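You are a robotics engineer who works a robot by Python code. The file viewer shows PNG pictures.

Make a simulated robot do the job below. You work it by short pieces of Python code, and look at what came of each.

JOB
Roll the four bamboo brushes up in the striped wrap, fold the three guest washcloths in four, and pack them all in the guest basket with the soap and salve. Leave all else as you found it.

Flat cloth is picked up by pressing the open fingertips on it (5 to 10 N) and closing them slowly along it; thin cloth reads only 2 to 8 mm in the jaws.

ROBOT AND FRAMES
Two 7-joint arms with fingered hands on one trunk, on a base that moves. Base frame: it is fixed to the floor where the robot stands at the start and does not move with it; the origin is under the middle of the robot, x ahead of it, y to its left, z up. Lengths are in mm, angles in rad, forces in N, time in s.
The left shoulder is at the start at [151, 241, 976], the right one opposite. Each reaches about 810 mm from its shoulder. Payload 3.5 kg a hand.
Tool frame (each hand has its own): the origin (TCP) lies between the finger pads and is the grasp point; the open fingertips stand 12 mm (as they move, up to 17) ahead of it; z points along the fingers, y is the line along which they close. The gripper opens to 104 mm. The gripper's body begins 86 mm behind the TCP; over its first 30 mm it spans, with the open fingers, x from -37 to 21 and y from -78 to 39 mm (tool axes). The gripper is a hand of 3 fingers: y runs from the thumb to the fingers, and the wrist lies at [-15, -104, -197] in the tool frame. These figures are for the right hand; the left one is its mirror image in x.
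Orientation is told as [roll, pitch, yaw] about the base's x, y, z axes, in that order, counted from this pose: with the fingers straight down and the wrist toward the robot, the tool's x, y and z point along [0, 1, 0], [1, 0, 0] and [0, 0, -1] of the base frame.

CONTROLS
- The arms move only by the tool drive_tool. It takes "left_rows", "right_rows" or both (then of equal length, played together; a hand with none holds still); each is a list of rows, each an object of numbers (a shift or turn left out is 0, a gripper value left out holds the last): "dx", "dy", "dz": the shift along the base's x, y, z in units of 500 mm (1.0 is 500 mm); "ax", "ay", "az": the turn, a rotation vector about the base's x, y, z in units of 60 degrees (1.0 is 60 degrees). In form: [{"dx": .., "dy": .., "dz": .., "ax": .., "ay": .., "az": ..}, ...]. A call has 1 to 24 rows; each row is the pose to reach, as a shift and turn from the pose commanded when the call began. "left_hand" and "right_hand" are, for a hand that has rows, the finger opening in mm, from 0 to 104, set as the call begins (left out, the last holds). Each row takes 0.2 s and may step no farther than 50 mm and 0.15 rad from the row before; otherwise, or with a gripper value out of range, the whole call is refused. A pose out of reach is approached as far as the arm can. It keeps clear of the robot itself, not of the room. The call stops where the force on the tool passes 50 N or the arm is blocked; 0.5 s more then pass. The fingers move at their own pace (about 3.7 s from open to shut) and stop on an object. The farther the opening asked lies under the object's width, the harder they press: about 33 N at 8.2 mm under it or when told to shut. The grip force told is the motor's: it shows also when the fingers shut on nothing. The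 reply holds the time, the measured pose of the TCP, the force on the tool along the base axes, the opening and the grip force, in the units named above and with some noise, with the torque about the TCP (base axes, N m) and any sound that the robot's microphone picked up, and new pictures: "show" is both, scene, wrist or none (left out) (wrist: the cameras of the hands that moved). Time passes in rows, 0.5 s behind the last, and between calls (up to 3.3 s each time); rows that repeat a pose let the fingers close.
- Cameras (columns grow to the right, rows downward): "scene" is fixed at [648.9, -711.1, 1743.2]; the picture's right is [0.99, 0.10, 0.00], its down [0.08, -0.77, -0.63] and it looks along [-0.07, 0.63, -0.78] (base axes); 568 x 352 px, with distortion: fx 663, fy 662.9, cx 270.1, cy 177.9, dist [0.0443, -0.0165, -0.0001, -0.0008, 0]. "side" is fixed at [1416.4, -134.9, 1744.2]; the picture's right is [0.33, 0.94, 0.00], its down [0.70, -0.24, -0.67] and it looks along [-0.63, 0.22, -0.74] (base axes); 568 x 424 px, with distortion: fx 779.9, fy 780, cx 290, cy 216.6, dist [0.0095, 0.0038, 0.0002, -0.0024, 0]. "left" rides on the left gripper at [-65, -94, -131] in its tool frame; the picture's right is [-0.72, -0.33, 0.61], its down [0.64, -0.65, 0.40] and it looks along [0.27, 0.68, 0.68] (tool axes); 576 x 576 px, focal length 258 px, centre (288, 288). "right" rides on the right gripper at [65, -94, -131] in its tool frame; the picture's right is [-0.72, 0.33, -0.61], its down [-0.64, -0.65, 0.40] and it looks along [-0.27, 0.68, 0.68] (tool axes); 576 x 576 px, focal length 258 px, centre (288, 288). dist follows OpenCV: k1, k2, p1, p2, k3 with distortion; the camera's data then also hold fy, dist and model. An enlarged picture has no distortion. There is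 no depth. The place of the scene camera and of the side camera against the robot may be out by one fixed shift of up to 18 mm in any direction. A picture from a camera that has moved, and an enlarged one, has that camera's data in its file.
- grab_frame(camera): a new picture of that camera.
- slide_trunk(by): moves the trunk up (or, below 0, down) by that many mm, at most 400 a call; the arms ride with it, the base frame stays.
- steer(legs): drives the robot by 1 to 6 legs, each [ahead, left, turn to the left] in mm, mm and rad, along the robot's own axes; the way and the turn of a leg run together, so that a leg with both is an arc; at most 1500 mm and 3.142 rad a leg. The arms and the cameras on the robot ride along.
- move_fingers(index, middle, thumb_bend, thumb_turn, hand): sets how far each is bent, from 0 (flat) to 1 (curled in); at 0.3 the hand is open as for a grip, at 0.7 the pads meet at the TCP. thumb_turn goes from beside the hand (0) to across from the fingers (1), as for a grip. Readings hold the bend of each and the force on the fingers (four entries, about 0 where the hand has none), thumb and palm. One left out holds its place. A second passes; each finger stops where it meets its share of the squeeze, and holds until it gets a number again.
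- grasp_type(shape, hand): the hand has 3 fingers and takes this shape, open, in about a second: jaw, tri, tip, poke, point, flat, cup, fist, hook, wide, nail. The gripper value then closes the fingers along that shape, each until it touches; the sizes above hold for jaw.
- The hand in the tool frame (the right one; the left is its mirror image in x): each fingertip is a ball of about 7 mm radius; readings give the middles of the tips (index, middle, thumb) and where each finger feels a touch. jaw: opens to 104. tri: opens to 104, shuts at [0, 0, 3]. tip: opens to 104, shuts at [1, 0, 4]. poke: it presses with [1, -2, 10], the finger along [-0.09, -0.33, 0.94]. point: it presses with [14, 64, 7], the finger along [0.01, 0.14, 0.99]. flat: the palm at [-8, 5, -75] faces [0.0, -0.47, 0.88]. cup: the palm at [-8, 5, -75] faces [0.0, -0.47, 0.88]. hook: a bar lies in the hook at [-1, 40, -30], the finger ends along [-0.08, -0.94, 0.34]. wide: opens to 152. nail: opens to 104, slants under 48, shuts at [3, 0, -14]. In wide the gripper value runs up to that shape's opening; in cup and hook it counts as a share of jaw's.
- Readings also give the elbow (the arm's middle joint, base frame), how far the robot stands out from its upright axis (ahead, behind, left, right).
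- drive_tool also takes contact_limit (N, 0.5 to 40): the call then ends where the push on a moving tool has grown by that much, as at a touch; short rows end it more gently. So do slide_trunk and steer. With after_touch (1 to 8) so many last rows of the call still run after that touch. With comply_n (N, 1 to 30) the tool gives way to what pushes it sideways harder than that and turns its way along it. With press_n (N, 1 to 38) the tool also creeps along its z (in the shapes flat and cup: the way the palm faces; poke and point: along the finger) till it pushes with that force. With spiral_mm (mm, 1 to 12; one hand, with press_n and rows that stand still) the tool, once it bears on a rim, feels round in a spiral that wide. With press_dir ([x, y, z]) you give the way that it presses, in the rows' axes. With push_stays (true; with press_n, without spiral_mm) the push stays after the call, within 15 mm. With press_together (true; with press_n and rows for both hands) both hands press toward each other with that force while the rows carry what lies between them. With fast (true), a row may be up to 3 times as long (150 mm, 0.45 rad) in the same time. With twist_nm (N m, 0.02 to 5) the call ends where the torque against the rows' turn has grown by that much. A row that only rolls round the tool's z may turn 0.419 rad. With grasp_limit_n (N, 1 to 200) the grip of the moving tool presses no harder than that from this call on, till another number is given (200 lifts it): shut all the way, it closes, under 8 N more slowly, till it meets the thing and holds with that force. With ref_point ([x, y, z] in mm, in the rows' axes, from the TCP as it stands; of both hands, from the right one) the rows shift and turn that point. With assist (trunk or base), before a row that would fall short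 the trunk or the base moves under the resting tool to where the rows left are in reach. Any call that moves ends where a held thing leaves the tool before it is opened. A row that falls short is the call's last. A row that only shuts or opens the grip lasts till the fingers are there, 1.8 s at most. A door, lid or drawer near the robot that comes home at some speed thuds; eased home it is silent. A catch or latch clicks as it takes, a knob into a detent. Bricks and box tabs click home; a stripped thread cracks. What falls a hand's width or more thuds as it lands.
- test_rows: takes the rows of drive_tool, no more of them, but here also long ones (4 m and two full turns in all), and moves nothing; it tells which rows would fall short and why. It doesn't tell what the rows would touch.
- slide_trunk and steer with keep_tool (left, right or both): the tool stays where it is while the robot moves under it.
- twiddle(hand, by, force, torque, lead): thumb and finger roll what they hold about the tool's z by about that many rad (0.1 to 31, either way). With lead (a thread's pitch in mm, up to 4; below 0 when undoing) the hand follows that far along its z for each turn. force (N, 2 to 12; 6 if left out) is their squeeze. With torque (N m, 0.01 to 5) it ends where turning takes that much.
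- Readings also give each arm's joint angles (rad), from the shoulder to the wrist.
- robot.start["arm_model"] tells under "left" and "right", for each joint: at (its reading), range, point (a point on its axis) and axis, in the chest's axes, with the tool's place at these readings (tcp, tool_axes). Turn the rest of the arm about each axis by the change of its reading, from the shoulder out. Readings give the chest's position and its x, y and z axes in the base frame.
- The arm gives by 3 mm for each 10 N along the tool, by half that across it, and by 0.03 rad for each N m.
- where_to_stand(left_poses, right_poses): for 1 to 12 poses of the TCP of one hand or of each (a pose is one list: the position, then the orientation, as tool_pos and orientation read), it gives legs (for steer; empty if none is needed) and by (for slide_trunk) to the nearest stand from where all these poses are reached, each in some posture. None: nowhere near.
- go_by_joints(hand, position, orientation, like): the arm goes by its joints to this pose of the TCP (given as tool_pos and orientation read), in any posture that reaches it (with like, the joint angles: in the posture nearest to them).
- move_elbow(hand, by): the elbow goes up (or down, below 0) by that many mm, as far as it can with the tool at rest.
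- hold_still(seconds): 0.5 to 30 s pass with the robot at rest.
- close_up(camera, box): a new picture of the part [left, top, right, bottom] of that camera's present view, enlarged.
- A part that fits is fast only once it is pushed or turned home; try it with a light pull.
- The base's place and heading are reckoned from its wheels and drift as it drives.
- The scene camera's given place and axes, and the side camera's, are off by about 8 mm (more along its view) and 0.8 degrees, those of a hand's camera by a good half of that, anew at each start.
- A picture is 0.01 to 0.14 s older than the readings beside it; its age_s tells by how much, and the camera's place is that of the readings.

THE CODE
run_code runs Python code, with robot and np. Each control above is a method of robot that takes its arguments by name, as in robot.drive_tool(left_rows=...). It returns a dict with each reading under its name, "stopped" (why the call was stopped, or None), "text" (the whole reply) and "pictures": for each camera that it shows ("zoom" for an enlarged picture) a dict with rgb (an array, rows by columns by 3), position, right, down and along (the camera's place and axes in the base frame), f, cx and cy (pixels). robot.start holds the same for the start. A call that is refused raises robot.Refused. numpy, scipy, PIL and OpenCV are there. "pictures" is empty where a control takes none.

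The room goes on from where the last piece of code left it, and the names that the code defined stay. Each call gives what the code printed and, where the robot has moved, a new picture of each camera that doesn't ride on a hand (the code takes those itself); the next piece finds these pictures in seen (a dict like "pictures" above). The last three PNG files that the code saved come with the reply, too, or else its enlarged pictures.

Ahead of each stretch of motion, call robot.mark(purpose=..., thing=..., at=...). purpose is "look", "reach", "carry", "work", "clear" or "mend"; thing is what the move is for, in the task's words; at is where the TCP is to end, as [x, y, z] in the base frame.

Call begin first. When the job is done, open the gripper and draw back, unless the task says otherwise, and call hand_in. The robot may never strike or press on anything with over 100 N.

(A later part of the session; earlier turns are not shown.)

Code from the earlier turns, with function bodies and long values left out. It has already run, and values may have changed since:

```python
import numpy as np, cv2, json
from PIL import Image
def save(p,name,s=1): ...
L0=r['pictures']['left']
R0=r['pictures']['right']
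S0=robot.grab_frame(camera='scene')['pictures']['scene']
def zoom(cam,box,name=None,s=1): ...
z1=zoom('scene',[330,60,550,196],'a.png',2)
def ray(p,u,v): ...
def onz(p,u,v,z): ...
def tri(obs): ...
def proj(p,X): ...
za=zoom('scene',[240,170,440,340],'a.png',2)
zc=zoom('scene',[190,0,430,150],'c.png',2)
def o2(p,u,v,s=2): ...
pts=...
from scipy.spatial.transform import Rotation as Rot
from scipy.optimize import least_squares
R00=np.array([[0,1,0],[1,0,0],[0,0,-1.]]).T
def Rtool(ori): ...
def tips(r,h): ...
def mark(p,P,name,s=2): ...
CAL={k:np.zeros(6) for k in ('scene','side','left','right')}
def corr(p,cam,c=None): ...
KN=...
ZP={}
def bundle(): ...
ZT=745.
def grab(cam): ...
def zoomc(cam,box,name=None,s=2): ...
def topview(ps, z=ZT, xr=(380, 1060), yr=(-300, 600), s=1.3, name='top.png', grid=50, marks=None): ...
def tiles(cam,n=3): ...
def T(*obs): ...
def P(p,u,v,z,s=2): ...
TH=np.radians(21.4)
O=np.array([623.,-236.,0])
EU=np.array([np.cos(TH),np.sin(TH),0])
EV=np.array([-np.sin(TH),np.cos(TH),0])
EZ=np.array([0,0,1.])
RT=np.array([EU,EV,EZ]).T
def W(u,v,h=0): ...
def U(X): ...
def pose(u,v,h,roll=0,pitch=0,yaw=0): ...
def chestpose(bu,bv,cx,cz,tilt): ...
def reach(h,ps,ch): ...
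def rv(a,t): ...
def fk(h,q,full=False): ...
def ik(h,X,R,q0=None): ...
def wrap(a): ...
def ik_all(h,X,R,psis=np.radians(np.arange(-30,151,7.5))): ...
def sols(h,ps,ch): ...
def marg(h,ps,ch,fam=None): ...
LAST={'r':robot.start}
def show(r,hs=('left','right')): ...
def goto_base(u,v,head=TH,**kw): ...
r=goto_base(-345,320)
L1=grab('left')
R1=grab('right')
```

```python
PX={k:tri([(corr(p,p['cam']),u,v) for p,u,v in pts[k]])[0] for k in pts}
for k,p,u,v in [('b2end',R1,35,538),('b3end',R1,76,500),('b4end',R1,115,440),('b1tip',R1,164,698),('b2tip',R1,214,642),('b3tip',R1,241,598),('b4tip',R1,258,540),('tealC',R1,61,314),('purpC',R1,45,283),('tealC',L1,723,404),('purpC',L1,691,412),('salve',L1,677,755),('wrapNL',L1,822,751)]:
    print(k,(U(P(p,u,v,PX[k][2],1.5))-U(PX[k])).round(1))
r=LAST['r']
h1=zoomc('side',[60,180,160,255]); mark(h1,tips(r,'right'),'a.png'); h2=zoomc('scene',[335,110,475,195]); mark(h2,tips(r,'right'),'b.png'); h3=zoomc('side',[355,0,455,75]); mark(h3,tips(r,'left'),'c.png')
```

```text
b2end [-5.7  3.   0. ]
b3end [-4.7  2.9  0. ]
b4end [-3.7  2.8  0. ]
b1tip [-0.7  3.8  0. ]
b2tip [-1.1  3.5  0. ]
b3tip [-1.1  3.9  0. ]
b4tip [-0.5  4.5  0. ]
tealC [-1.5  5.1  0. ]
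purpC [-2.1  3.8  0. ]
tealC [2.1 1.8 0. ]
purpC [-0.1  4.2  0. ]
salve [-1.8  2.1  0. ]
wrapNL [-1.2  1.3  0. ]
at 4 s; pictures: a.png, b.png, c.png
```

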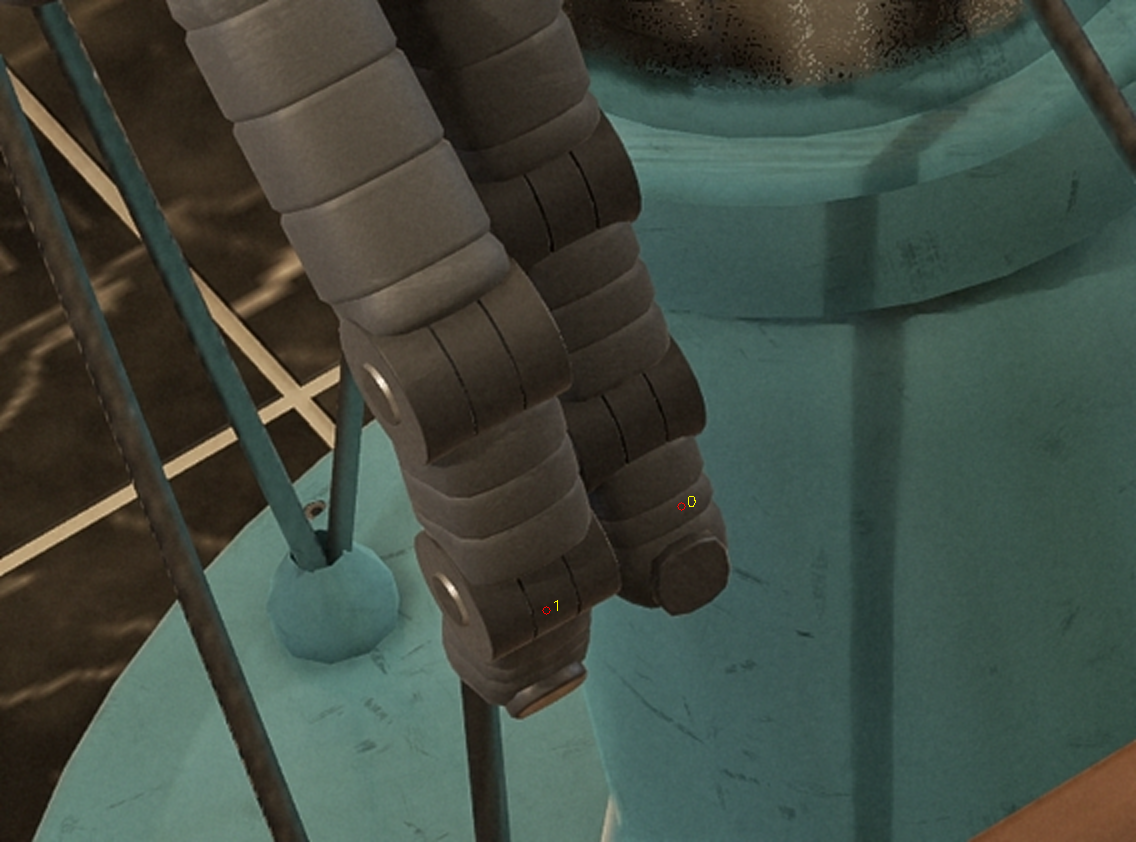

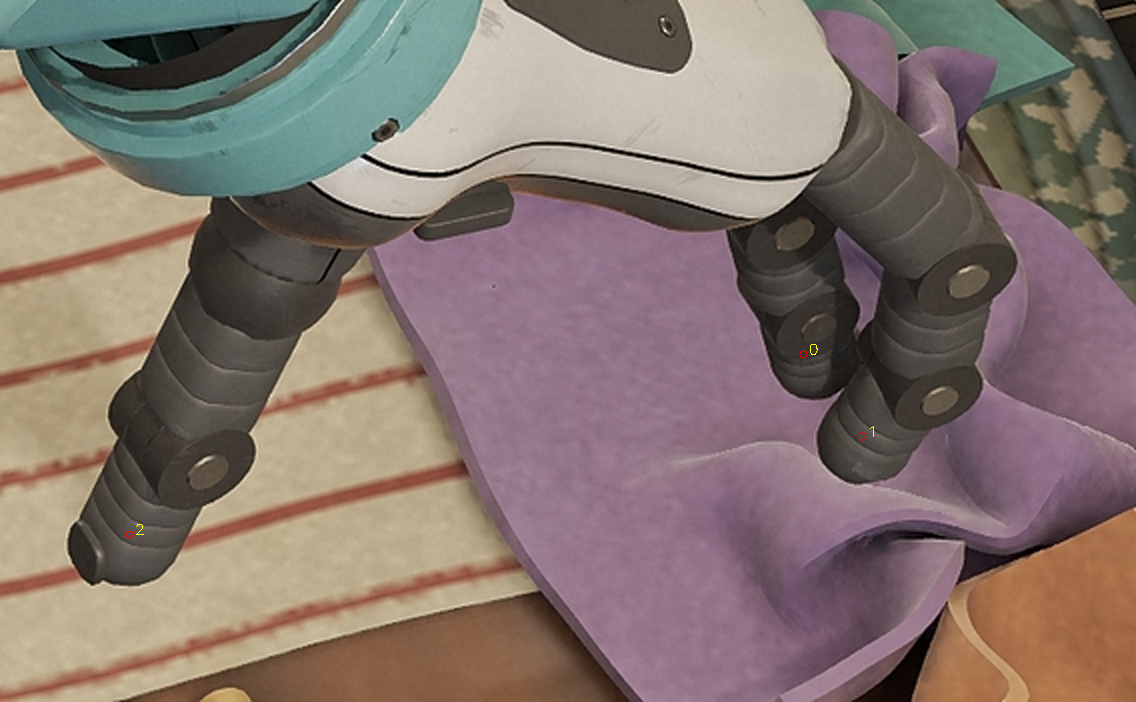

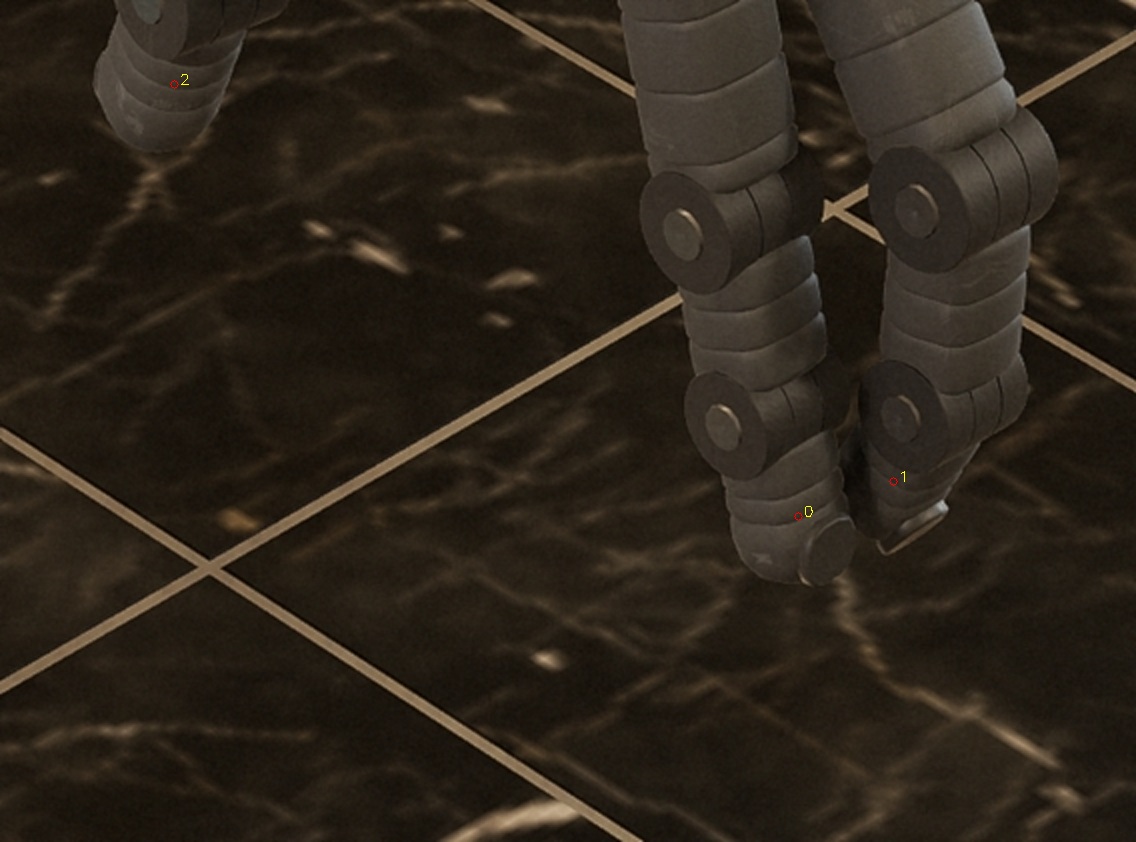

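```python
def uncorr(p):
    c=CAL[p['cam']]; B2=np.array([p['right'],p['down'],p['along']]).T; B=B2@Rot.from_rotvec(c[3:]).as_matrix().T
    q=dict(p); q['position']=p['position']-B@c[:3]; q['right'],q['down'],q['along']=B.T; return q
h1u,h2u,h3u,L1u,R1u=[uncorr(p) for p in (h1,h2,h3,L1,R1)]
tl2=tips(r,'left'); tr2=tips(r,'right')
KN2=[(o2(h1u,672,558),tr2[0]),(o2(h1u,515,650),tr2[1]),(o2(h2u,125,540),tr2[2]),(o2(h2u,812,360),tr2[0]),(o2(h2u,862,440),tr2[1]),(o2(h3u,160,100),tl2[2]),(o2(h3u,785,530),tl2[0]),(o2(h3u,905,495),tl2[1])]
for k,p,u,v in [('b2end',R1u,35,538),('b3end',R1u,76,500),('b4end',R1u,115,440),('b1tip',R1u,164,698),('b2tip',R1u,214,642),('b3tip',R1u,241,598),('b4tip',R1u,258,540),('tealC',R1u,61,314),('purpC',R1u,45,283),('tealC',L1u,723,404),('purpC',L1u,691,412),('salve',L1u,677,755),('wrapNL',L1u,822,751)]:
    pts[k].append(o2(p,u,v,1.5))
L0['old']=R0['old']=True
DR=np.zeros(3)
def drift(X,d): return rv(EZ,d[2])@(X-np.array([180,-60,0]))+np.array([180+d[0],-60+d[1],0])
def corr2(p,c,d):
    q=corr(p,p['cam'],c)
    if p.get('old'):
        q['position']=drift(q['position'],d)
        for k in ('right','down','along'): q[k]=rv(EZ,d[2])@q[k]
    return q
def bundle():
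    global DR,PX
    names=list(pts); X0=np.array([PX[k] if k in PX else tri(pts[k])[0] for k in names]); cams=list(CAL)
    def res(x):
        C={c:x[6*i:6*i+6] for i,c in enumerate(cams)}; d=x[24:27]; X=x[27:].reshape(-1,3); r=[]; cache={}
        def e(o,P_,s):
            p,u,v=o
            if id(p) not in cache: cache[id(p)]=corr2(p,C[p['cam']],d)
            oo,dd=ray(cache[id(p)],u,v); w=P_-oo; return (w-dd*(w@dd))/s
        for k,P_ in zip(names,X):
            for o in pts[k]: r+=list(e(o,P_,1.0))
            if k in ZP: r.append((P_[2]-ZP[k])/0.5)
        for o,P_ in KN: r+=list(e(o,drift(P_,d),1.5))
        for o,P_ in KN2: r+=list(e(o,P_,1.0))
        for c in cams:
            s=(12,0.012) if c in('scene','side') else (4,0.007)
            r+=list(C[c][:3]/s[0])+list(C[c][3:]/s[1])
        r+=list(d/[4,4,0.006])
        return np.array(r)
    s=least_squares(res,np.r_[np.concatenate([CAL[c] for c in cams]),DR,X0.ravel()],x_scale=np.r_[np.tile([5,5,5,.01,.01,.01],4),3,3,.005,np.ones(X0.size)*5],loss='soft_l1',max_nfev=40)
    for i,c in enumerate(cams): CAL[c]=s.x[6*i:6*i+6]; print(c,CAL[c][:3],np.degrees(CAL[c][3:]).round(2))
    DR=s.x[24:27]; print('drift',DR[:2],np.degrees(DR[2]),'cost',s.cost)
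    PX=dict(zip(names,s.x[27:].reshape(-1,3)))
    for k in names: print(k,U(PX[k]).round(1),tri([(corr2(p,CAL[p['cam']],DR),u,v) for p,u,v in pts[k]])[1])
bundle()
```

```text
scene [ 4.38  8.35 21.86] [-0.42 -0.78  0.31]
side [-0.69  1.2   9.47] [ 0.02 -0.08 -0.15]
left [-3.87  0.62 -1.79] [ 0.14  0.03 -0.06]
right [-4.97  3.74  3.13] [-0.06 -0.14  0.06]
drift [-1.03  0.45] 0.2369794003598156 cost 34.91810274822436
b1end [ 51.9 199.5   7.4] [1.0, 0.3, 0.4, 0.9]
b2end [101.  192.    7.5] [1.0, 0.3, 1.6, 0.6, 2.7]
b3end [137.7 195.1   7.5] [0.7, 0.6, 0.9, 1.4, 2.1]
b4end [195.8 215.    8.3] [0.6, 1.2, 0.4, 0.4, 1.3]
b1tip [46.9 31.6  8.7] [0.4, 0.7, 0.2, 1.0]
b2tip [95.9 24.6  9.1] [0.6, 0.9, 0.6, 1.0, 0.5]
b3tip [137.1  27.3   8.4] [0.6, 0.6, 0.7, 0.8, 0.7]
b4tip [190.1  47.9  10. ] [0.4, 0.6, 0.6, 0.2, 1.2]
wrapNR [  2.3 237.7   2.5] [0.5, 0.6, 0.8]
wrapNL [  4.7 497.3   1.9] [1.2, 1.1, 0.2, 0.8]
tabNR [ 1.1  3.4 -1.2] [0.1, 0.1, 0.1]
tealC [265.8 338.2   8.2] [1.3, 0.4, 0.8, 1.6]
purpC [276.8 366.3  18.1] [0.5, 0.2, 0.5, 0.5, 0.7]
tealF [469.3 350.1   0.9] [0.0, 0.0]
orC [395.2 183.5  49.8] [0.4, 1.0, 0.7]
salve [ 37.  588.4  29.3] [0.5, 0.5, 0.1]
at 4 s; pictures: none, as the robot has not moved
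```

```python
def top(ps,h=0,ur=(-60,480),vr=(-60,760),s=1.4,name='top.png',grid=50,marks=()):
    if isinstance(ps,dict): ps=[ps]
    us=np.arange(ur[1],ur[0],-1/s); vs=np.arange(vr[1],vr[0],-1/s); V,Uu=np.meshgrid(vs,us)
    Pw=O+Uu.reshape(-1,1)*EU+V.reshape(-1,1)*EV+(ZT+h)*EZ; out=np.zeros(V.shape+(3,),np.uint8)
    for p in ps:
        uv=proj(p,Pw).astype(np.float32); a=uv[:,0].reshape(V.shape); b=uv[:,1].reshape(V.shape); H,Wd=p['rgb'].shape[:2]
        ok=(a>=1)&(b>=1)&(a<Wd-2)&(b<H-2)&(((Pw-p['position'])@p['along']).reshape(V.shape)>0)
        im=cv2.remap(np.ascontiguousarray(p['rgb']),a,b,cv2.INTER_CUBIC); out[ok]=im[ok]
    px=lambda u,v:(int(round((vr[1]-v)*s)),int(round((ur[1]-u)*s)))
    if grid:
        ov=out.copy(); gu=range(int(np.ceil(ur[0]/grid))*grid,int(ur[1]),grid); gv=range(int(np.ceil(vr[0]/grid))*grid,int(vr[1]),grid)
        for u in gu: cv2.line(ov,px(u,vr[0]),px(u,vr[1]),(255,255,255),1)
        for v in gv: cv2.line(ov,px(ur[0],v),px(ur[1],v),(255,255,255),1)
        out=cv2.addWeighted(ov,0.25,out,0.75,0)
        for u in gu: cv2.putText(out,str(u),(2,px(u,0)[1]+4),0,0.42,(255,255,0),1)
        for v in gv: cv2.putText(out,str(v),(px(0,v)[0]-12,12),0,0.42,(255,255,0),1)
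    for m in marks: cv2.circle(out,px(m[0],m[1]),4,(255,0,0),2)
    if name: Image.fromarray(out).save(name)
    return out
def zoomat(cam,u,v,h=0,half=150,name=None,s=2):
    p=grab(cam); c=proj(p,W(u,v,h))[0]; d=(W(u,v,h)-p['position'])@p['along']; H,Wd=p['rgb'].shape[:2]
    hw=half*p['f']/d; hh=hw*H/Wd; hw=min(hw,Wd/2); hh=min(hh,H/2)
    cx=np.clip(c[0],hw,Wd-hw); cy=np.clip(c[1],hh,H-hh)
    return zoomc(cam,[cx-hw,cy-hh,cx+hw,cy+hh],name,s)
_=top([corr(z,'scene') for z in (S0,za,zc,z1)],h=2,ur=(-20,340),vr=(0,560),s=2,name='a.png')
def chest(r=None):
    r=r or LAST['r']; return np.array(r['chest position']),np.array(r['chest axes']).T
ch=chestpose(-420,320,65,1143,.185)
ss=[s for s in sols('right',pose(50,115,110),ch) if s[1][5]<0 and s[1][1]<1.5]
for a,q,m,e in ss: print(round(np.degrees(a)),q,round(m,2),U(e).round())
q0=np.array(LAST['r']['right_joint angles']); q1=[s for s in ss if abs(s[0]-1.31)<.05][0][1]
for t in np.linspace(0,1,9):
    x,R_=fk('right',q0+(q1-q0)*t); print(U(ch[1]@x+ch[0]).round(),(RT.T@ch[1]@R_[:,2]))
```

```text
-22 [ 0.4  -0.37  0.13  2.28 -0.28 -1.78 -0.34] 0.03 [-248.  185.  124.]
-15 [ 0.39 -0.26  0.06  2.28 -0.21 -1.81 -0.22] 0.15 [-249.  154.  114.]
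-7 [ 0.38 -0.14 -0.    2.28 -0.13 -1.83 -0.09] 0.18 [-249.  122.  107.]
0 [ 0.39 -0.03 -0.06  2.28 -0.05 -1.84  0.03] 0.17 [-247.   89.  105.]
7 [ 0.4   0.09 -0.13  2.28  0.03 -1.84  0.16] 0.17 [-244.   57.  106.]
15 [ 0.42  0.2  -0.19  2.28  0.11 -1.83  0.29] 0.18 [-240.   25.  112.]
22 [ 0.44  0.31 -0.26  2.28  0.18 -1.81  0.41] 0.19 [-235.   -6.  122.]
30 [ 0.48  0.42 -0.34  2.28  0.26 -1.79  0.53] 0.22 [-229.  -36.  135.]
38 [ 0.53  0.53 -0.42  2.28  0.33 -1.75  0.65] 0.23 [-222.  -63.  152.]
45 [ 0.59  0.63 -0.52  2.28  0.39 -1.71  0.77] 0.23 [-213.  -87.  173.]
53 [ 0.67  0.73 -0.63  2.28  0.45 -1.66  0.88] 0.23 [-205. -108.  196.]
60 [ 0.77  0.82 -0.77  2.28  0.5  -1.6   0.99] 0.23 [-195. -126.  222.]
68 [ 0.9   0.89 -0.93  2.28  0.55 -1.54  1.1 ] 0.23 [-186. -141.  250.]
75 [ 1.07  0.95 -1.12  2.28  0.59 -1.47  1.2 ] 0.23 [-176. -151.  279.]
82 [ 1.26  0.99 -1.35  2.28  0.62 -1.41  1.3 ] 0.23 [-166. -157.  310.]
90 [ 1.47  1.   -1.59  2.28  0.65 -1.33  1.4 ] 0.23 [-156. -159.  341.]
98 [ 1.68  0.99 -1.82  2.28  0.67 -1.26  1.51] 0.23 [-147. -156.  372.]
105 [ 1.87  0.94 -2.04  2.28  0.68 -1.18  1.61] 0.23 [-138. -150.  403.]
112 [ 2.02  0.88 -2.23  2.28  0.68 -1.1   1.71] 0.23 [-129. -139.  433.]
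120 [ 2.15  0.81 -2.39  2.28  0.67 -1.03  1.82] 0.18 [-121. -124.  461.]
128 [ 2.25  0.72 -2.52  2.28  0.65 -0.95  1.94] 0.04 [-115. -106.  487.]
[ 70.  36. 326.] [-0. -0. -1.]
[ 73.  74. 351.] [ 0.1   0.69 -0.72]
[ 97.  72. 410.] [ 0.37  0.93 -0.05]
[125.  21. 448.] [0.66 0.56 0.51]
[149. -44. 426.] [ 0.83 -0.09  0.54]
[162. -72. 347.] [ 0.86 -0.51  0.08]
[154. -38. 247.] [ 0.69 -0.5  -0.51]
[116.  38. 162.] [ 0.37 -0.23 -0.9 ]
[ 50. 115. 110.] [-0. -0. -1.]
at 4 s; pictures: a.png
```

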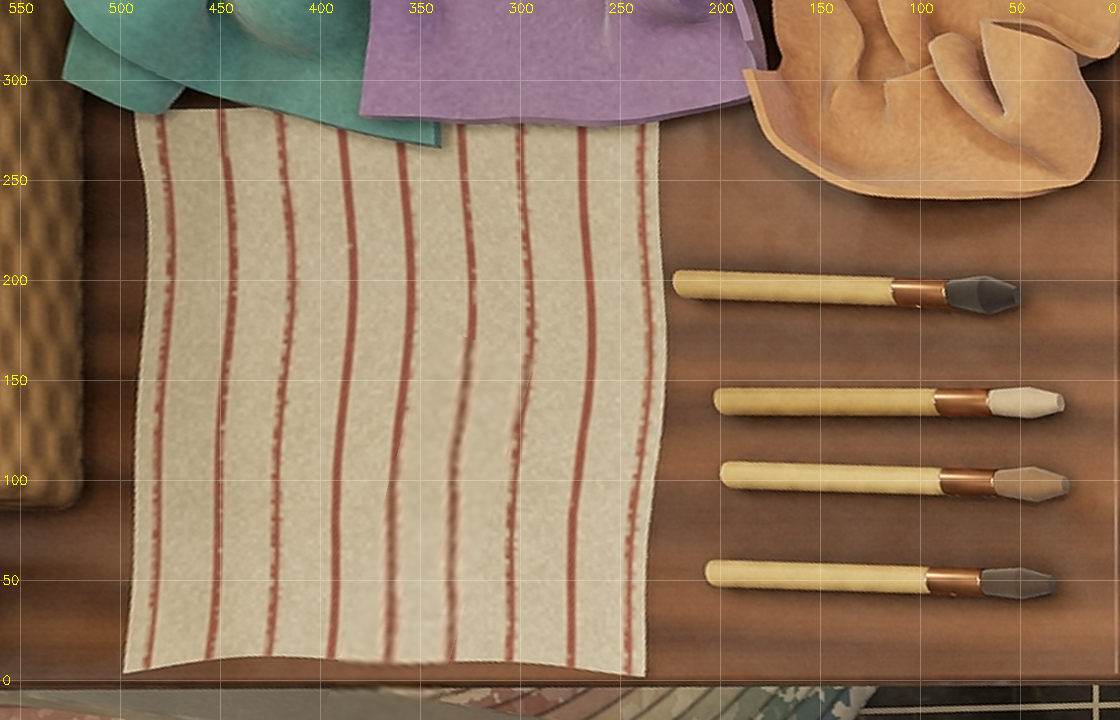

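```python
from scipy.interpolate import PchipInterpolator
def Rof(w):
    w=list(w)+[0]*(6-len(w)); return RT@Rot.from_euler('xyz',w[3:6]).as_matrix()@R00
def cur(h):
    r=LAST['r']; R_=RT.T@Rtool(r[h+'_orientation'])@R00.T
    return np.r_[U(r[h+'_tool_pos']),Rot.from_matrix(R_).as_euler('xyz')]
def full(w): return np.array(list(w)+[0]*(6-len(w)),float)
def torow(h,w):
    r=LAST['r']; d=(W(*w[:3])-np.array(r[h+'_tool_pos']))/500; a=Rot.from_matrix(Rof(w)@Rtool(r[h+'_orientation']).T).as_rotvec()/(np.pi/3)
    return dict(zip(('dx','dy','dz','ax','ay','az'),[float(x) for x in np.r_[d,a]]))
def plan(wp,step=35,astep=0.12,n=None,ease=True):
    # wp: {hand:[waypoints]} of equal counts; step may be a list (one per segment)
    A={h:np.array([cur(h)]+[full(w) for w in ws]) for h,ws in wp.items()}; m=len(next(iter(A.values())))-1
    st_=np.broadcast_to(step,(m,)); dt=np.zeros(m)
    for h,a in A.items():
        for i in range(m):
            ang=Rot.from_matrix(Rof(a[i+1])@Rof(a[i]).T).magnitude()
            dt[i]=max(dt[i],np.linalg.norm(a[i+1,:3]-a[i,:3])/st_[i],ang/astep,0.3)
    t=np.r_[0,np.cumsum(dt)]; N=n or int(np.ceil(t[-1]*(1.1 if ease else 1)))
    while True:
        s=np.arange(1,N+1)/N
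        if ease: s=0.7*s+0.3*(3*s*s-2*s**3)
        out={h:PchipInterpolator(t,a)(s*t[-1]) for h,a in A.items()}; ok=True
        for h,o in out.items():
            b=np.vstack([A[h][0],o])
            for i in range(N):
                if np.linalg.norm(b[i+1,:3]-b[i,:3])>48.5 or Rot.from_matrix(Rof(b[i+1])@Rof(b[i]).T).magnitude()>0.146: ok=False
        if ok: return out
        N+=1
def drive(ps,lh=None,rh=None,hold=0,**kw):
    N=len(next(iter(ps.values()))); ps={h:list(o)+[o[-1]]*hold for h,o in ps.items()}; N+=hold; i=0
    while i<N:
        k=N-i if N-i<=24 else int(np.ceil((N-i)/np.ceil((N-i)/24)))
        a={h+'_rows':[torow(h,w) for w in o[i:i+k]] for h,o in ps.items()}
        if lh is not None and i==0: a['left_hand']=lh
        if rh is not None and i==0: a['right_hand']=rh
        r=robot.drive_tool(**a,**kw); LAST['r']=r; i+=k
        if r['stopped']: break
    show(r,list(ps)); 
    extra=[l for l in r['text'].split('\n') if not l.startswith(('left_','right_','clock','trunk tr','robot x','stands out','chest '))]
    if extra: print('  ',extra)
    return r
def go(L=None,R=None,step=35,astep=0.12,n=None,ease=True,**kw):
    wp={}
    if L is not None: wp['left']=L
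    if R is not None: wp['right']=R
    return drive(plan(wp,step,astep,n,ease),**kw)
def test(L=None,R=None):
    a={}
    if L is not None: a['left_rows']=[torow('left',full(w)) for w in L]
    if R is not None: a['right_rows']=[torow('right',full(w)) for w in R]
    print(robot.test_rows(**a)['text'])
def mk(purpose,thing,w): robot.mark(purpose=purpose,thing=thing,at=[float(a) for a in W(*w[:3])])
test(R=[(50,115,100),(50,115,10),(50,115,60),(100,363,60),(100,363,12)])
test(L=[(60,465,200),(20,465,60,0,-.4),(-5,465,5,0,-.7)])
test(L=[(60,465,200),(20,465,60,0,-.2),(0,465,5,0,-.35)])
```

```text
right hand would fall short: row 1, 2, 4, 5 (row 1: joint 4 at its end (1 is at the shoulder); short by 54.0 mm and 0.0 rad; another posture of the arm reaches the last pose; with assist the robot looks for a place from which the rows are in reach)
right fingertips at the last pose, as now bent (base frame): [[635.0, 165.0, 754.0], [642.0, 150.0, 753.0], [528.0, 117.0, 755.0]]
left hand would fall short: row 1, 2, 3 (row 1: joint 4 at its end (1 is at the shoulder); short by 9.0 mm and 0.0 rad; another posture of the arm reaches the last pose; with assist the robot looks for a place from which the rows are in reach)
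left fingertips at the last pose, as now bent (base frame): [[494.0, 206.0, 785.0], [489.0, 223.0, 785.0], [408.0, 179.0, 711.0]]
left hand would fall short: row 1, 2, 3 (row 1: joint 4 at its end (1 is at the shoulder); short by 9.0 mm and 0.0 rad; another posture of the arm reaches the last pose; with assist the robot looks for a place from which the rows are in reach)
left fingertips at the last pose, as now bent (base frame): [[507.0, 212.0, 767.0], [502.0, 228.0, 767.0], [402.0, 177.0, 728.0]]
at 4 s; pictures: scene, side
```

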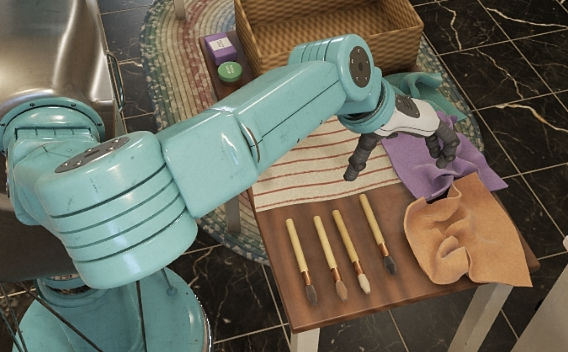

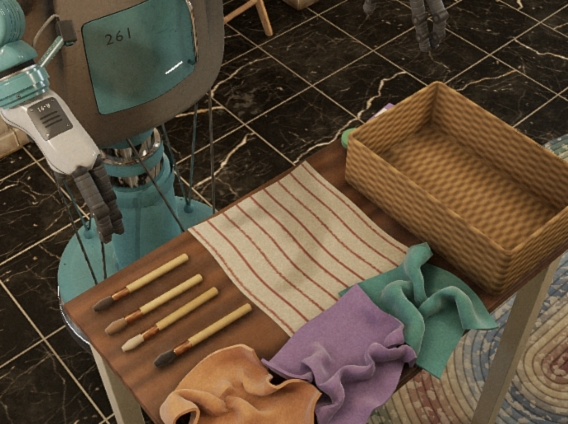

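```python
mk('reach','bamboo brushes',(49,113,90))
r=goto_base(-430,320); show(r)
def best(h,w,psi=1.3,ch=None):
    ps=[float(a) for a in W(*w[:3])]+[float(a) for a in Rot.from_matrix(Rof(w)@R00.T).as_euler('xyz')]
    ss=[s for s in sols(h,ps,ch or chest()) if s[1][5]<0 and s[1][1]<1.5]
    s=min(ss,key=lambda s:abs(s[0]-psi)-2*min(s[2],0.3)); return ps,s
def gbj(h,w,psi=1.3):
    ps,s=best(h,full(w),psi); r=robot.go_by_joints(hand=h,position=ps[:3],orientation=ps[3:],like=[float(a) for a in s[1]]); show(r,[h]); return r
test(R=[(50,115,100),(50,115,10),(50,115,60),(100,363,60),(100,363,12),(30,260,30,0,-.4),(-5,260,5,0,-.7)])
test(L=[(60,465,200),(20,465,60,0,-.4),(-5,465,5,0,-.7)])
print(best('right',full((49,113,90)))[1])
```

```text
t 5.8 stopped: None 
  left uvh [ 65.2 540.2 352.1] rpy [0. 0. 0.] F [0.2 0.  0. ] gap 103.7 grip 0.0 q [-0.16  2.48  0.58  2.07  1.75 -0.86  1.11] elb [-242.  733.  619.]
  right uvh [ 55.7  35.6 327. ] rpy [0. 0. 0.] F [ 0.1 -0.1  0.3] gap 103.7 grip 0.2 q [-0.09  2.29  0.43  2.13 -1.49  0.85 -2.15] elb [-268. -141.  587.]
right hand would fall short: row 2, 4, 5, 6, 7 (row 2: joint 1, 2 at its end (1 is at the shoulder); short by 5.0 mm and 0.0 rad; another posture of the arm reaches the last pose; with assist the robot looks for a place from which the rows are in reach)
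right fingertips at the last pose, as now bent (base frame): [[565.0, 27.0, 785.0], [573.0, 12.0, 785.0], [483.0, -11.0, 710.0]]
left hand would fall short: row 2, 3 (row 2: joint 1, 2 at its end (1 is at the shoulder); short by 50.0 mm and 0.14 rad; another posture of the arm reaches the last pose; with assist the robot looks for a place from which the rows are in reach)
left fingertips at the last pose, as now bent (base frame): [[495.0, 207.0, 785.0], [490.0, 223.0, 784.0], [408.0, 179.0, 710.0]]
(np.float64(1.3089969389957472), array([ 1.04,  0.93, -1.14,  2.21,  0.55, -1.41,  1.18]), np.float64(0.3071154070725526), array([ 500.03, -442.38, 1016.45]))
at 6 s; pictures: scene, side
```

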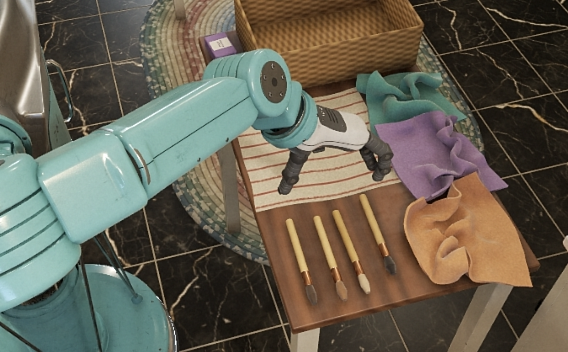

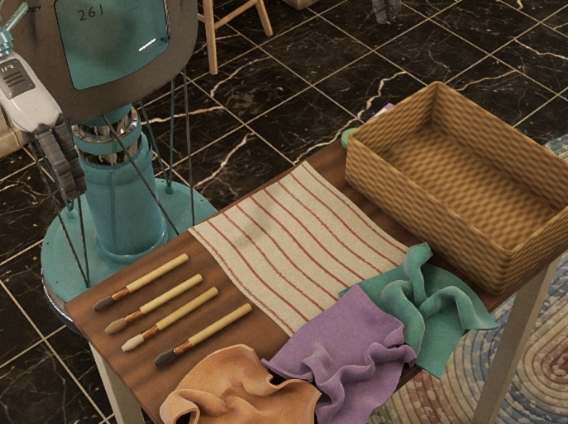

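```python
mk('reach','bamboo brush 1',(49,113,110))
r=gbj('right',(49,113,110))
R2=grab('right'); 
Pk=[PX[k] for k in ('b1end','b2end','b3end','b4end','b1tip','b2tip','b3tip','b4tip','tabNR')]
mark(R2,Pk,'r.png',2)
h4=zoomat('side',49,113,110,110); mark(h4,tips(r,'right'),'a.png'); h5=zoomat('scene',49,113,110,130); mark(h5,tips(r,'right'),'b.png')
```

```text
t 10.2 stopped: None 
  right uvh [ 48.3 113.  109.9] rpy [ 0.  0. -0.] F [0.2 0.1 0.4] gap 103.7 grip 0.1 q [ 1.05  0.93 -1.09  2.24  0.6  -1.46  1.16] elb [-188. -148.  274.]
at 10 s; pictures: scene, side, r.png, a.png, b.png
```

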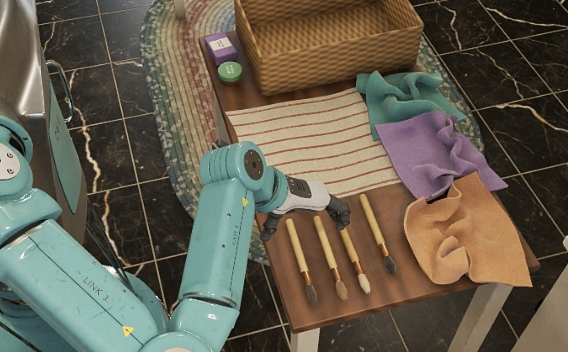

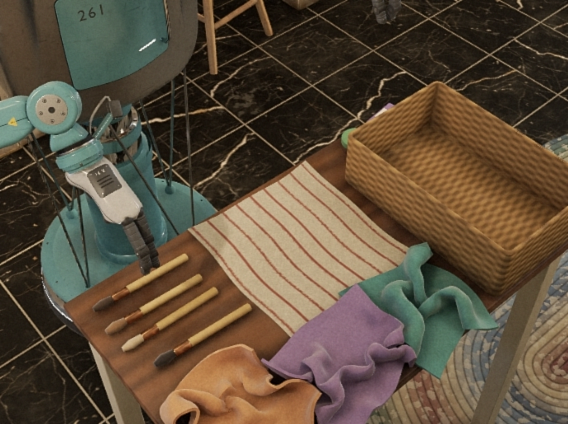

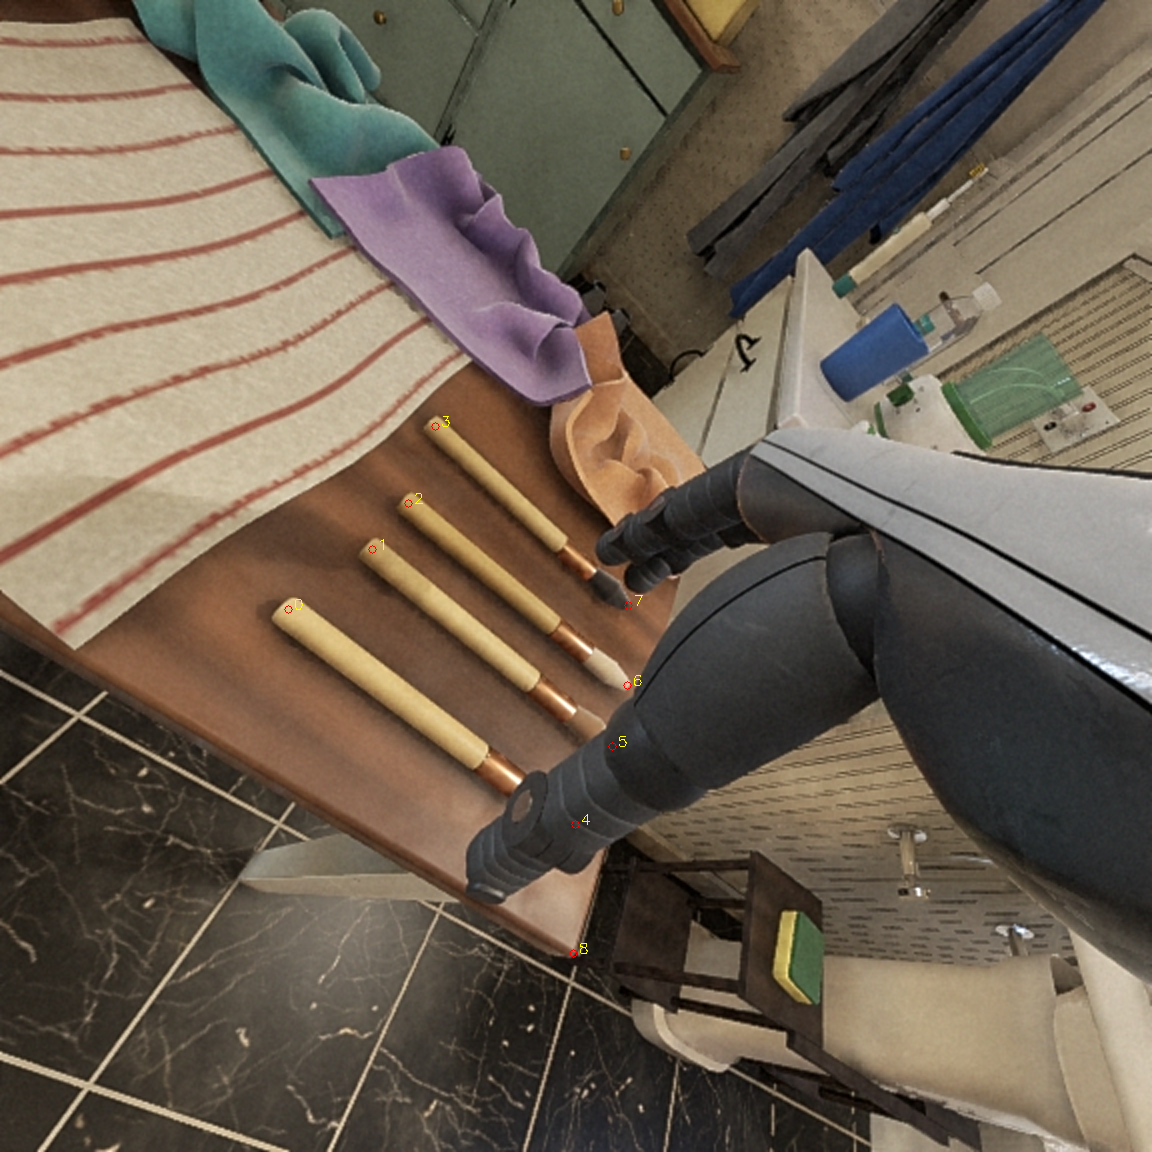

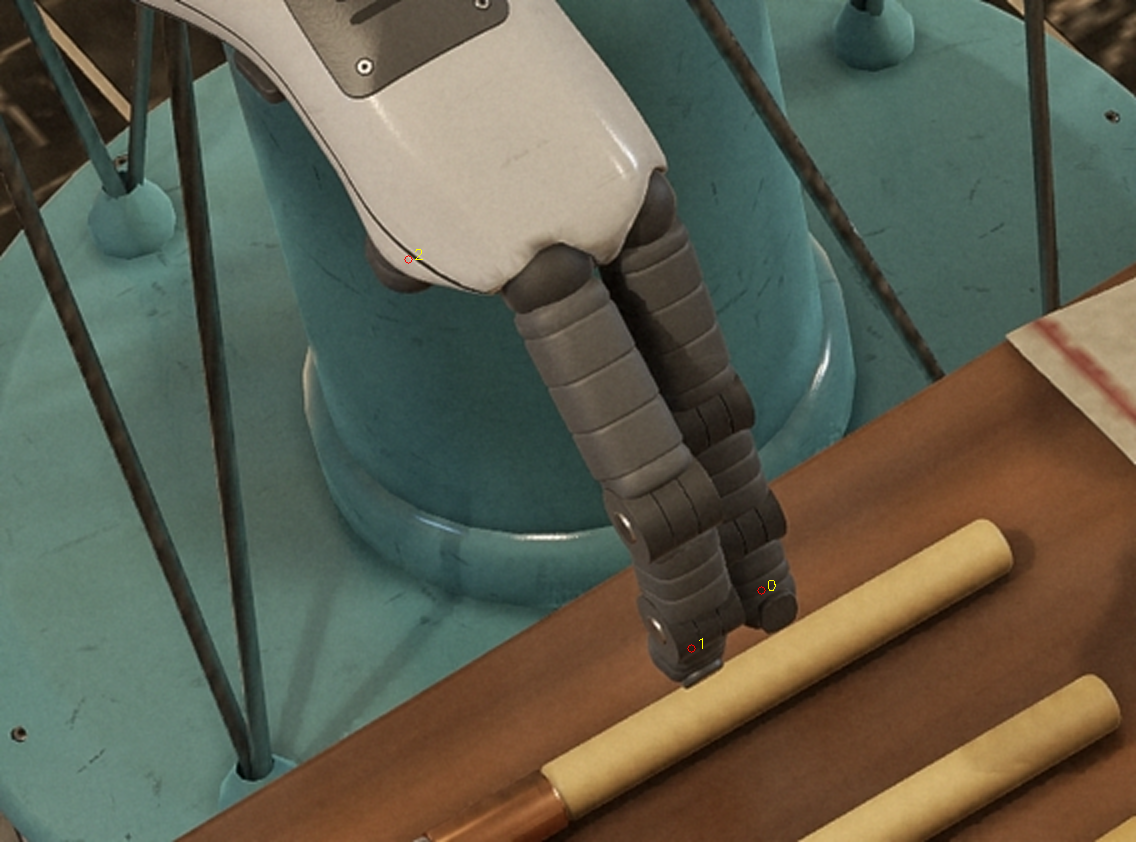

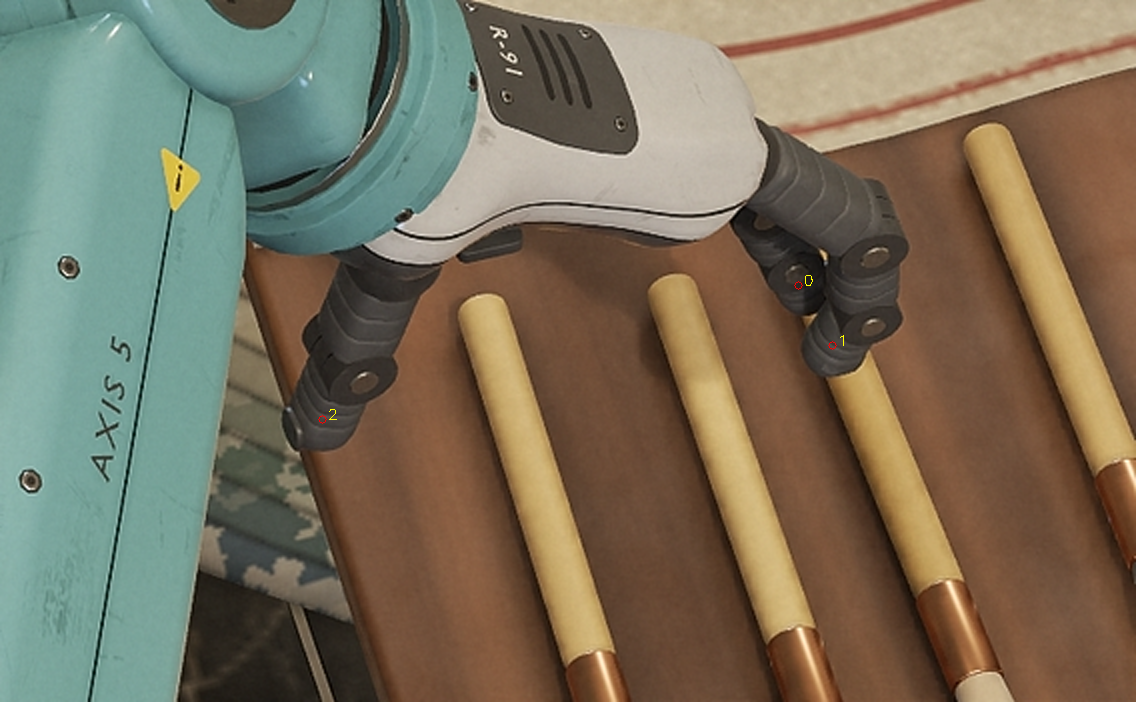

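```python
def brush(k,d=86):
    e=U(PX[f'b{k}end']); t=U(PX[f'b{k}tip']); a=(t-e)/np.linalg.norm(t-e); g=e+a*d
    return g[0],g[1],np.arctan2(a[0],-a[1])
u,v,yw=brush(1); print(u,v,yw)
mk('reach','bamboo brush 1',(u,v,11))
r=go(R=[(u,v,24,0,0,yw)],n=12,rh=27); print(r['right_fingertips'])
r=go(R=[(u,v,6,0,0,yw)],n=6,ease=False,contact_limit=3); print(r['right_fingertips'],[U(t) for t in tips(r,'right')],r['right_finger forces'])
_=zoomat('scene',u,v,10,80,'a.png')
```

```text
49.30959851990061 113.52173872363815 -0.029961193555658055
t 12.9 stopped: None 
  right uvh [ 50.1 113.1  24.3] rpy [-0.    0.   -0.03] F [-0.   0.5  0.7] gap 26.6 grip 0.0 q [ 0.89  0.87 -1.16  2.09  0.38 -1.31  1.21] elb [-201. -136.  239.]
   ["right joints allow a turn about the tool's z of: [0.873, -3.84]"]
[[5.6, 19.2, 3.7], [-11.4, 20.4, 4.2], [1.0, -21.3, 2.7]]
t 14.6 stopped: stopped in row 6 (right hand): the force on the tool changed by as much as was asked; the commanded pose now lies on the row's line, as far along as the tool got 
  right uvh [ 49.2 114.   12.4] rpy [-0.    0.   -0.03] F [-1.   0.4  0.7] gap 27.5 grip 0.1 q [ 0.87  0.86 -1.17  2.06  0.35 -1.29  1.21] elb [-204. -134.  233.]
   ["right joints allow a turn about the tool's z of: [1.92, -3.84]", "stopped in row 6 (right hand): the force on the tool changed by as much as was asked; the commanded pose now lies on the row's line, as far along as the tool got"]
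[[5.6, 19.2, 3.7], [-11.4, 20.4, 4.2], [-0.8, -21.6, 2.7]] [array([ 68.53, 119.09,   8.64]), array([ 69.27, 102.06,   8.2 ]), array([ 27.57, 113.77,   9.75])] [0.5, 0.0, 0.0, 0.1, 0.0, 0.0]
at 15 s; pictures: scene, side, a.png
```

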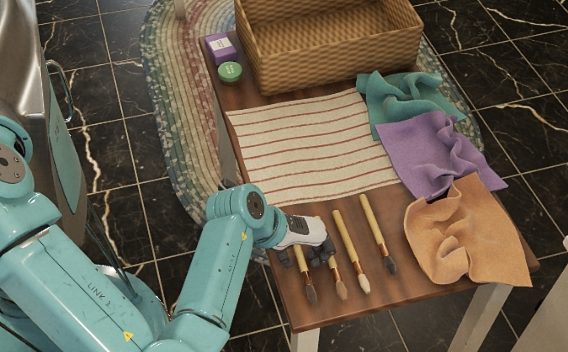

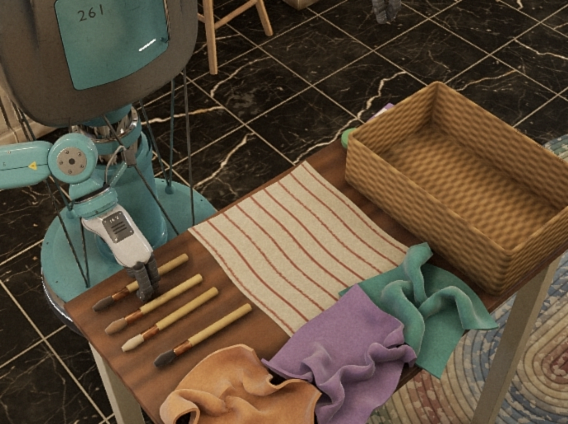

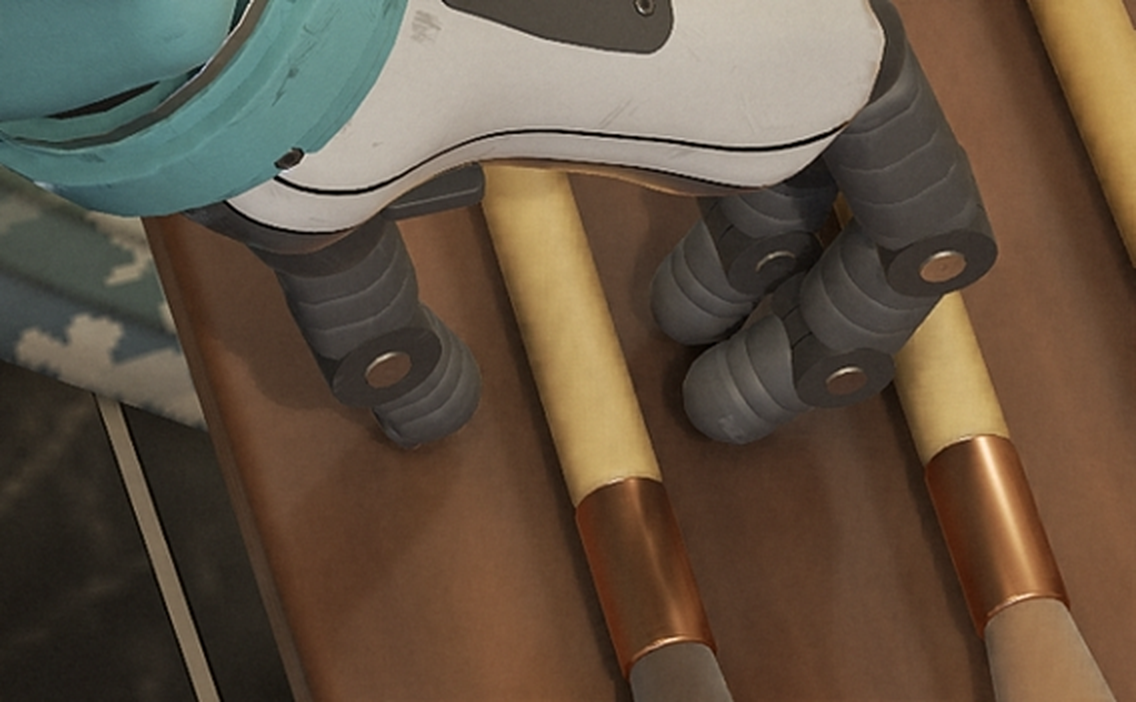

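```python
def still(hs,n=1,**kw):
    z=[dict(dx=0.,dy=0.,dz=0.)]*n
    r=robot.drive_tool(**{h+'_rows':z for h in hs},**kw); show(r,hs)
    extra=[l for l in r['text'].split('\n') if not l.startswith(('left_','right_','clock','trunk tr','robot x','stands out','chest ','left joints','right joints'))]
    if extra: print('  ',extra)
    return r
r=still(['right'],1,right_hand=0,grasp_limit_n=10); print(r['right_fingertips'],r['right_finger forces'])
_=zoomat('scene',u,v,10,80,'a.png')
```

```text
t 16.3 stopped: None 
  right uvh [ 49.4 114.   12.7] rpy [-0.    0.   -0.03] F [0.5 0.1 1.7] gap 6.4 grip 9.6 q [ 0.87  0.86 -1.17  2.06  0.35 -1.29  1.21] elb [-204. -134.  234.]
[[5.3, 8.0, 4.3], [-10.9, 9.0, 3.4], [-0.4, -14.8, 3.7]] [5.6, 3.4, 0.1, 0.0, 8.8, 0.1]
at 16 s; pictures: scene, side, a.png
```

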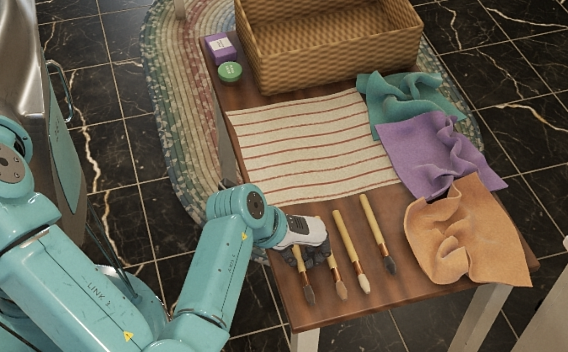

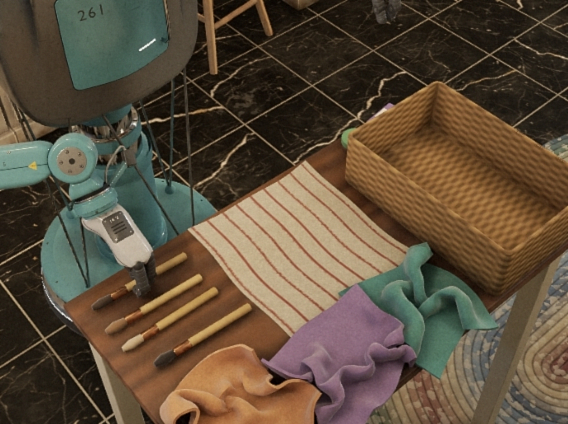

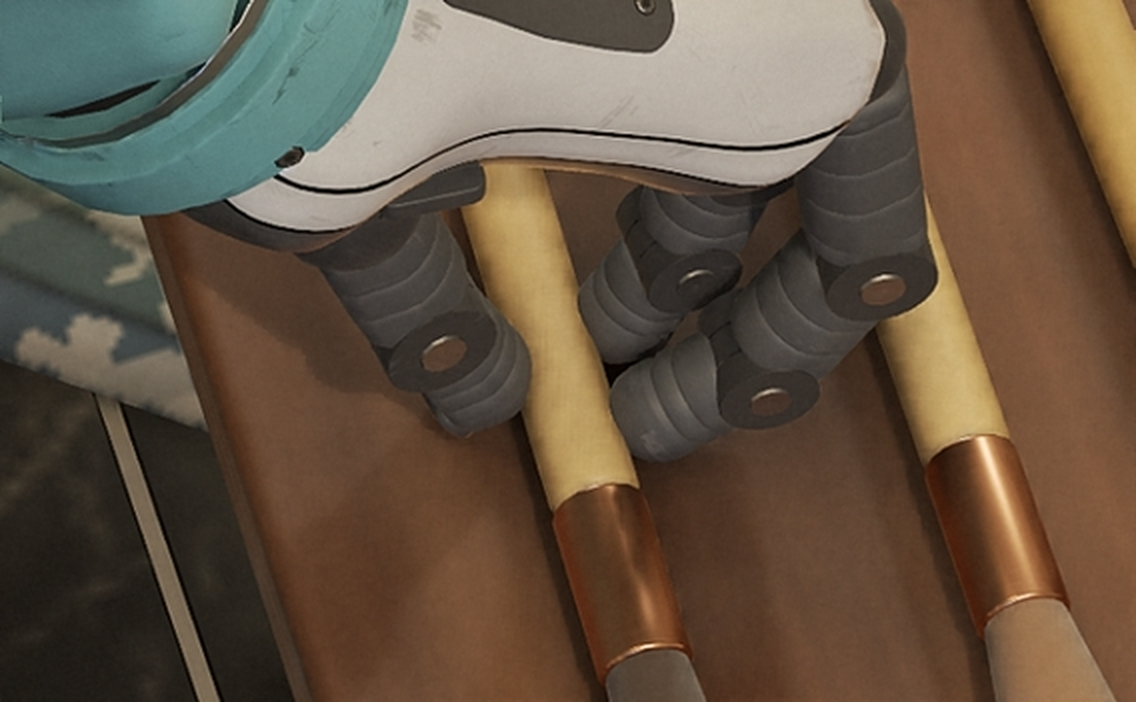

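```python
mk('carry','bamboo brush 1',(133,344,15))
r=go(R=[(52,118,42,0,0,yw),(90,230,65),(130,335,45),(133,344,24)],step=[15,40,40,15])
r=go(R=[(133,344,11)],n=5,ease=False,contact_limit=3)
_=zoomat('side',133,362,10,130,'a.png'); save(grab('right'),'r.png',1.5)
```

```text
t 18.9 stopped: None 
  right uvh [133.3 343.3  23.9] rpy [ 0.   -0.01 -0.  ] F [-0.3 -0.3  0.5] gap 6.1 grip 10.0 q [ 1.11  0.09 -1.27  1.38  0.29 -1.39  1.21] elb [-102.   81.  219.]
   ["right joints allow a turn about the tool's z of: [1.047, -1.745]"]
t 20.6 stopped: stopped in row 5 (right hand): the force on the tool changed by as much as was asked; the commanded pose now lies on the row's line, as far along as the tool got 
  right uvh [133.1 344.6  13.6] rpy [ 0.  0. -0.] F [ 0.4 -0.9  2.5] gap 4.8 grip 10.2 q [ 1.1   0.08 -1.27  1.35  0.28 -1.36  1.21] elb [-104.   83.  215.]
   ["right joints allow a turn about the tool's z of: [1.047, -1.745]", "stopped in row 5 (right hand): the force on the tool changed by as much as was asked; the commanded pose now lies on the row's line, as far along as the tool got"]
at 21 s; pictures: scene, side, a.png, r.png
```

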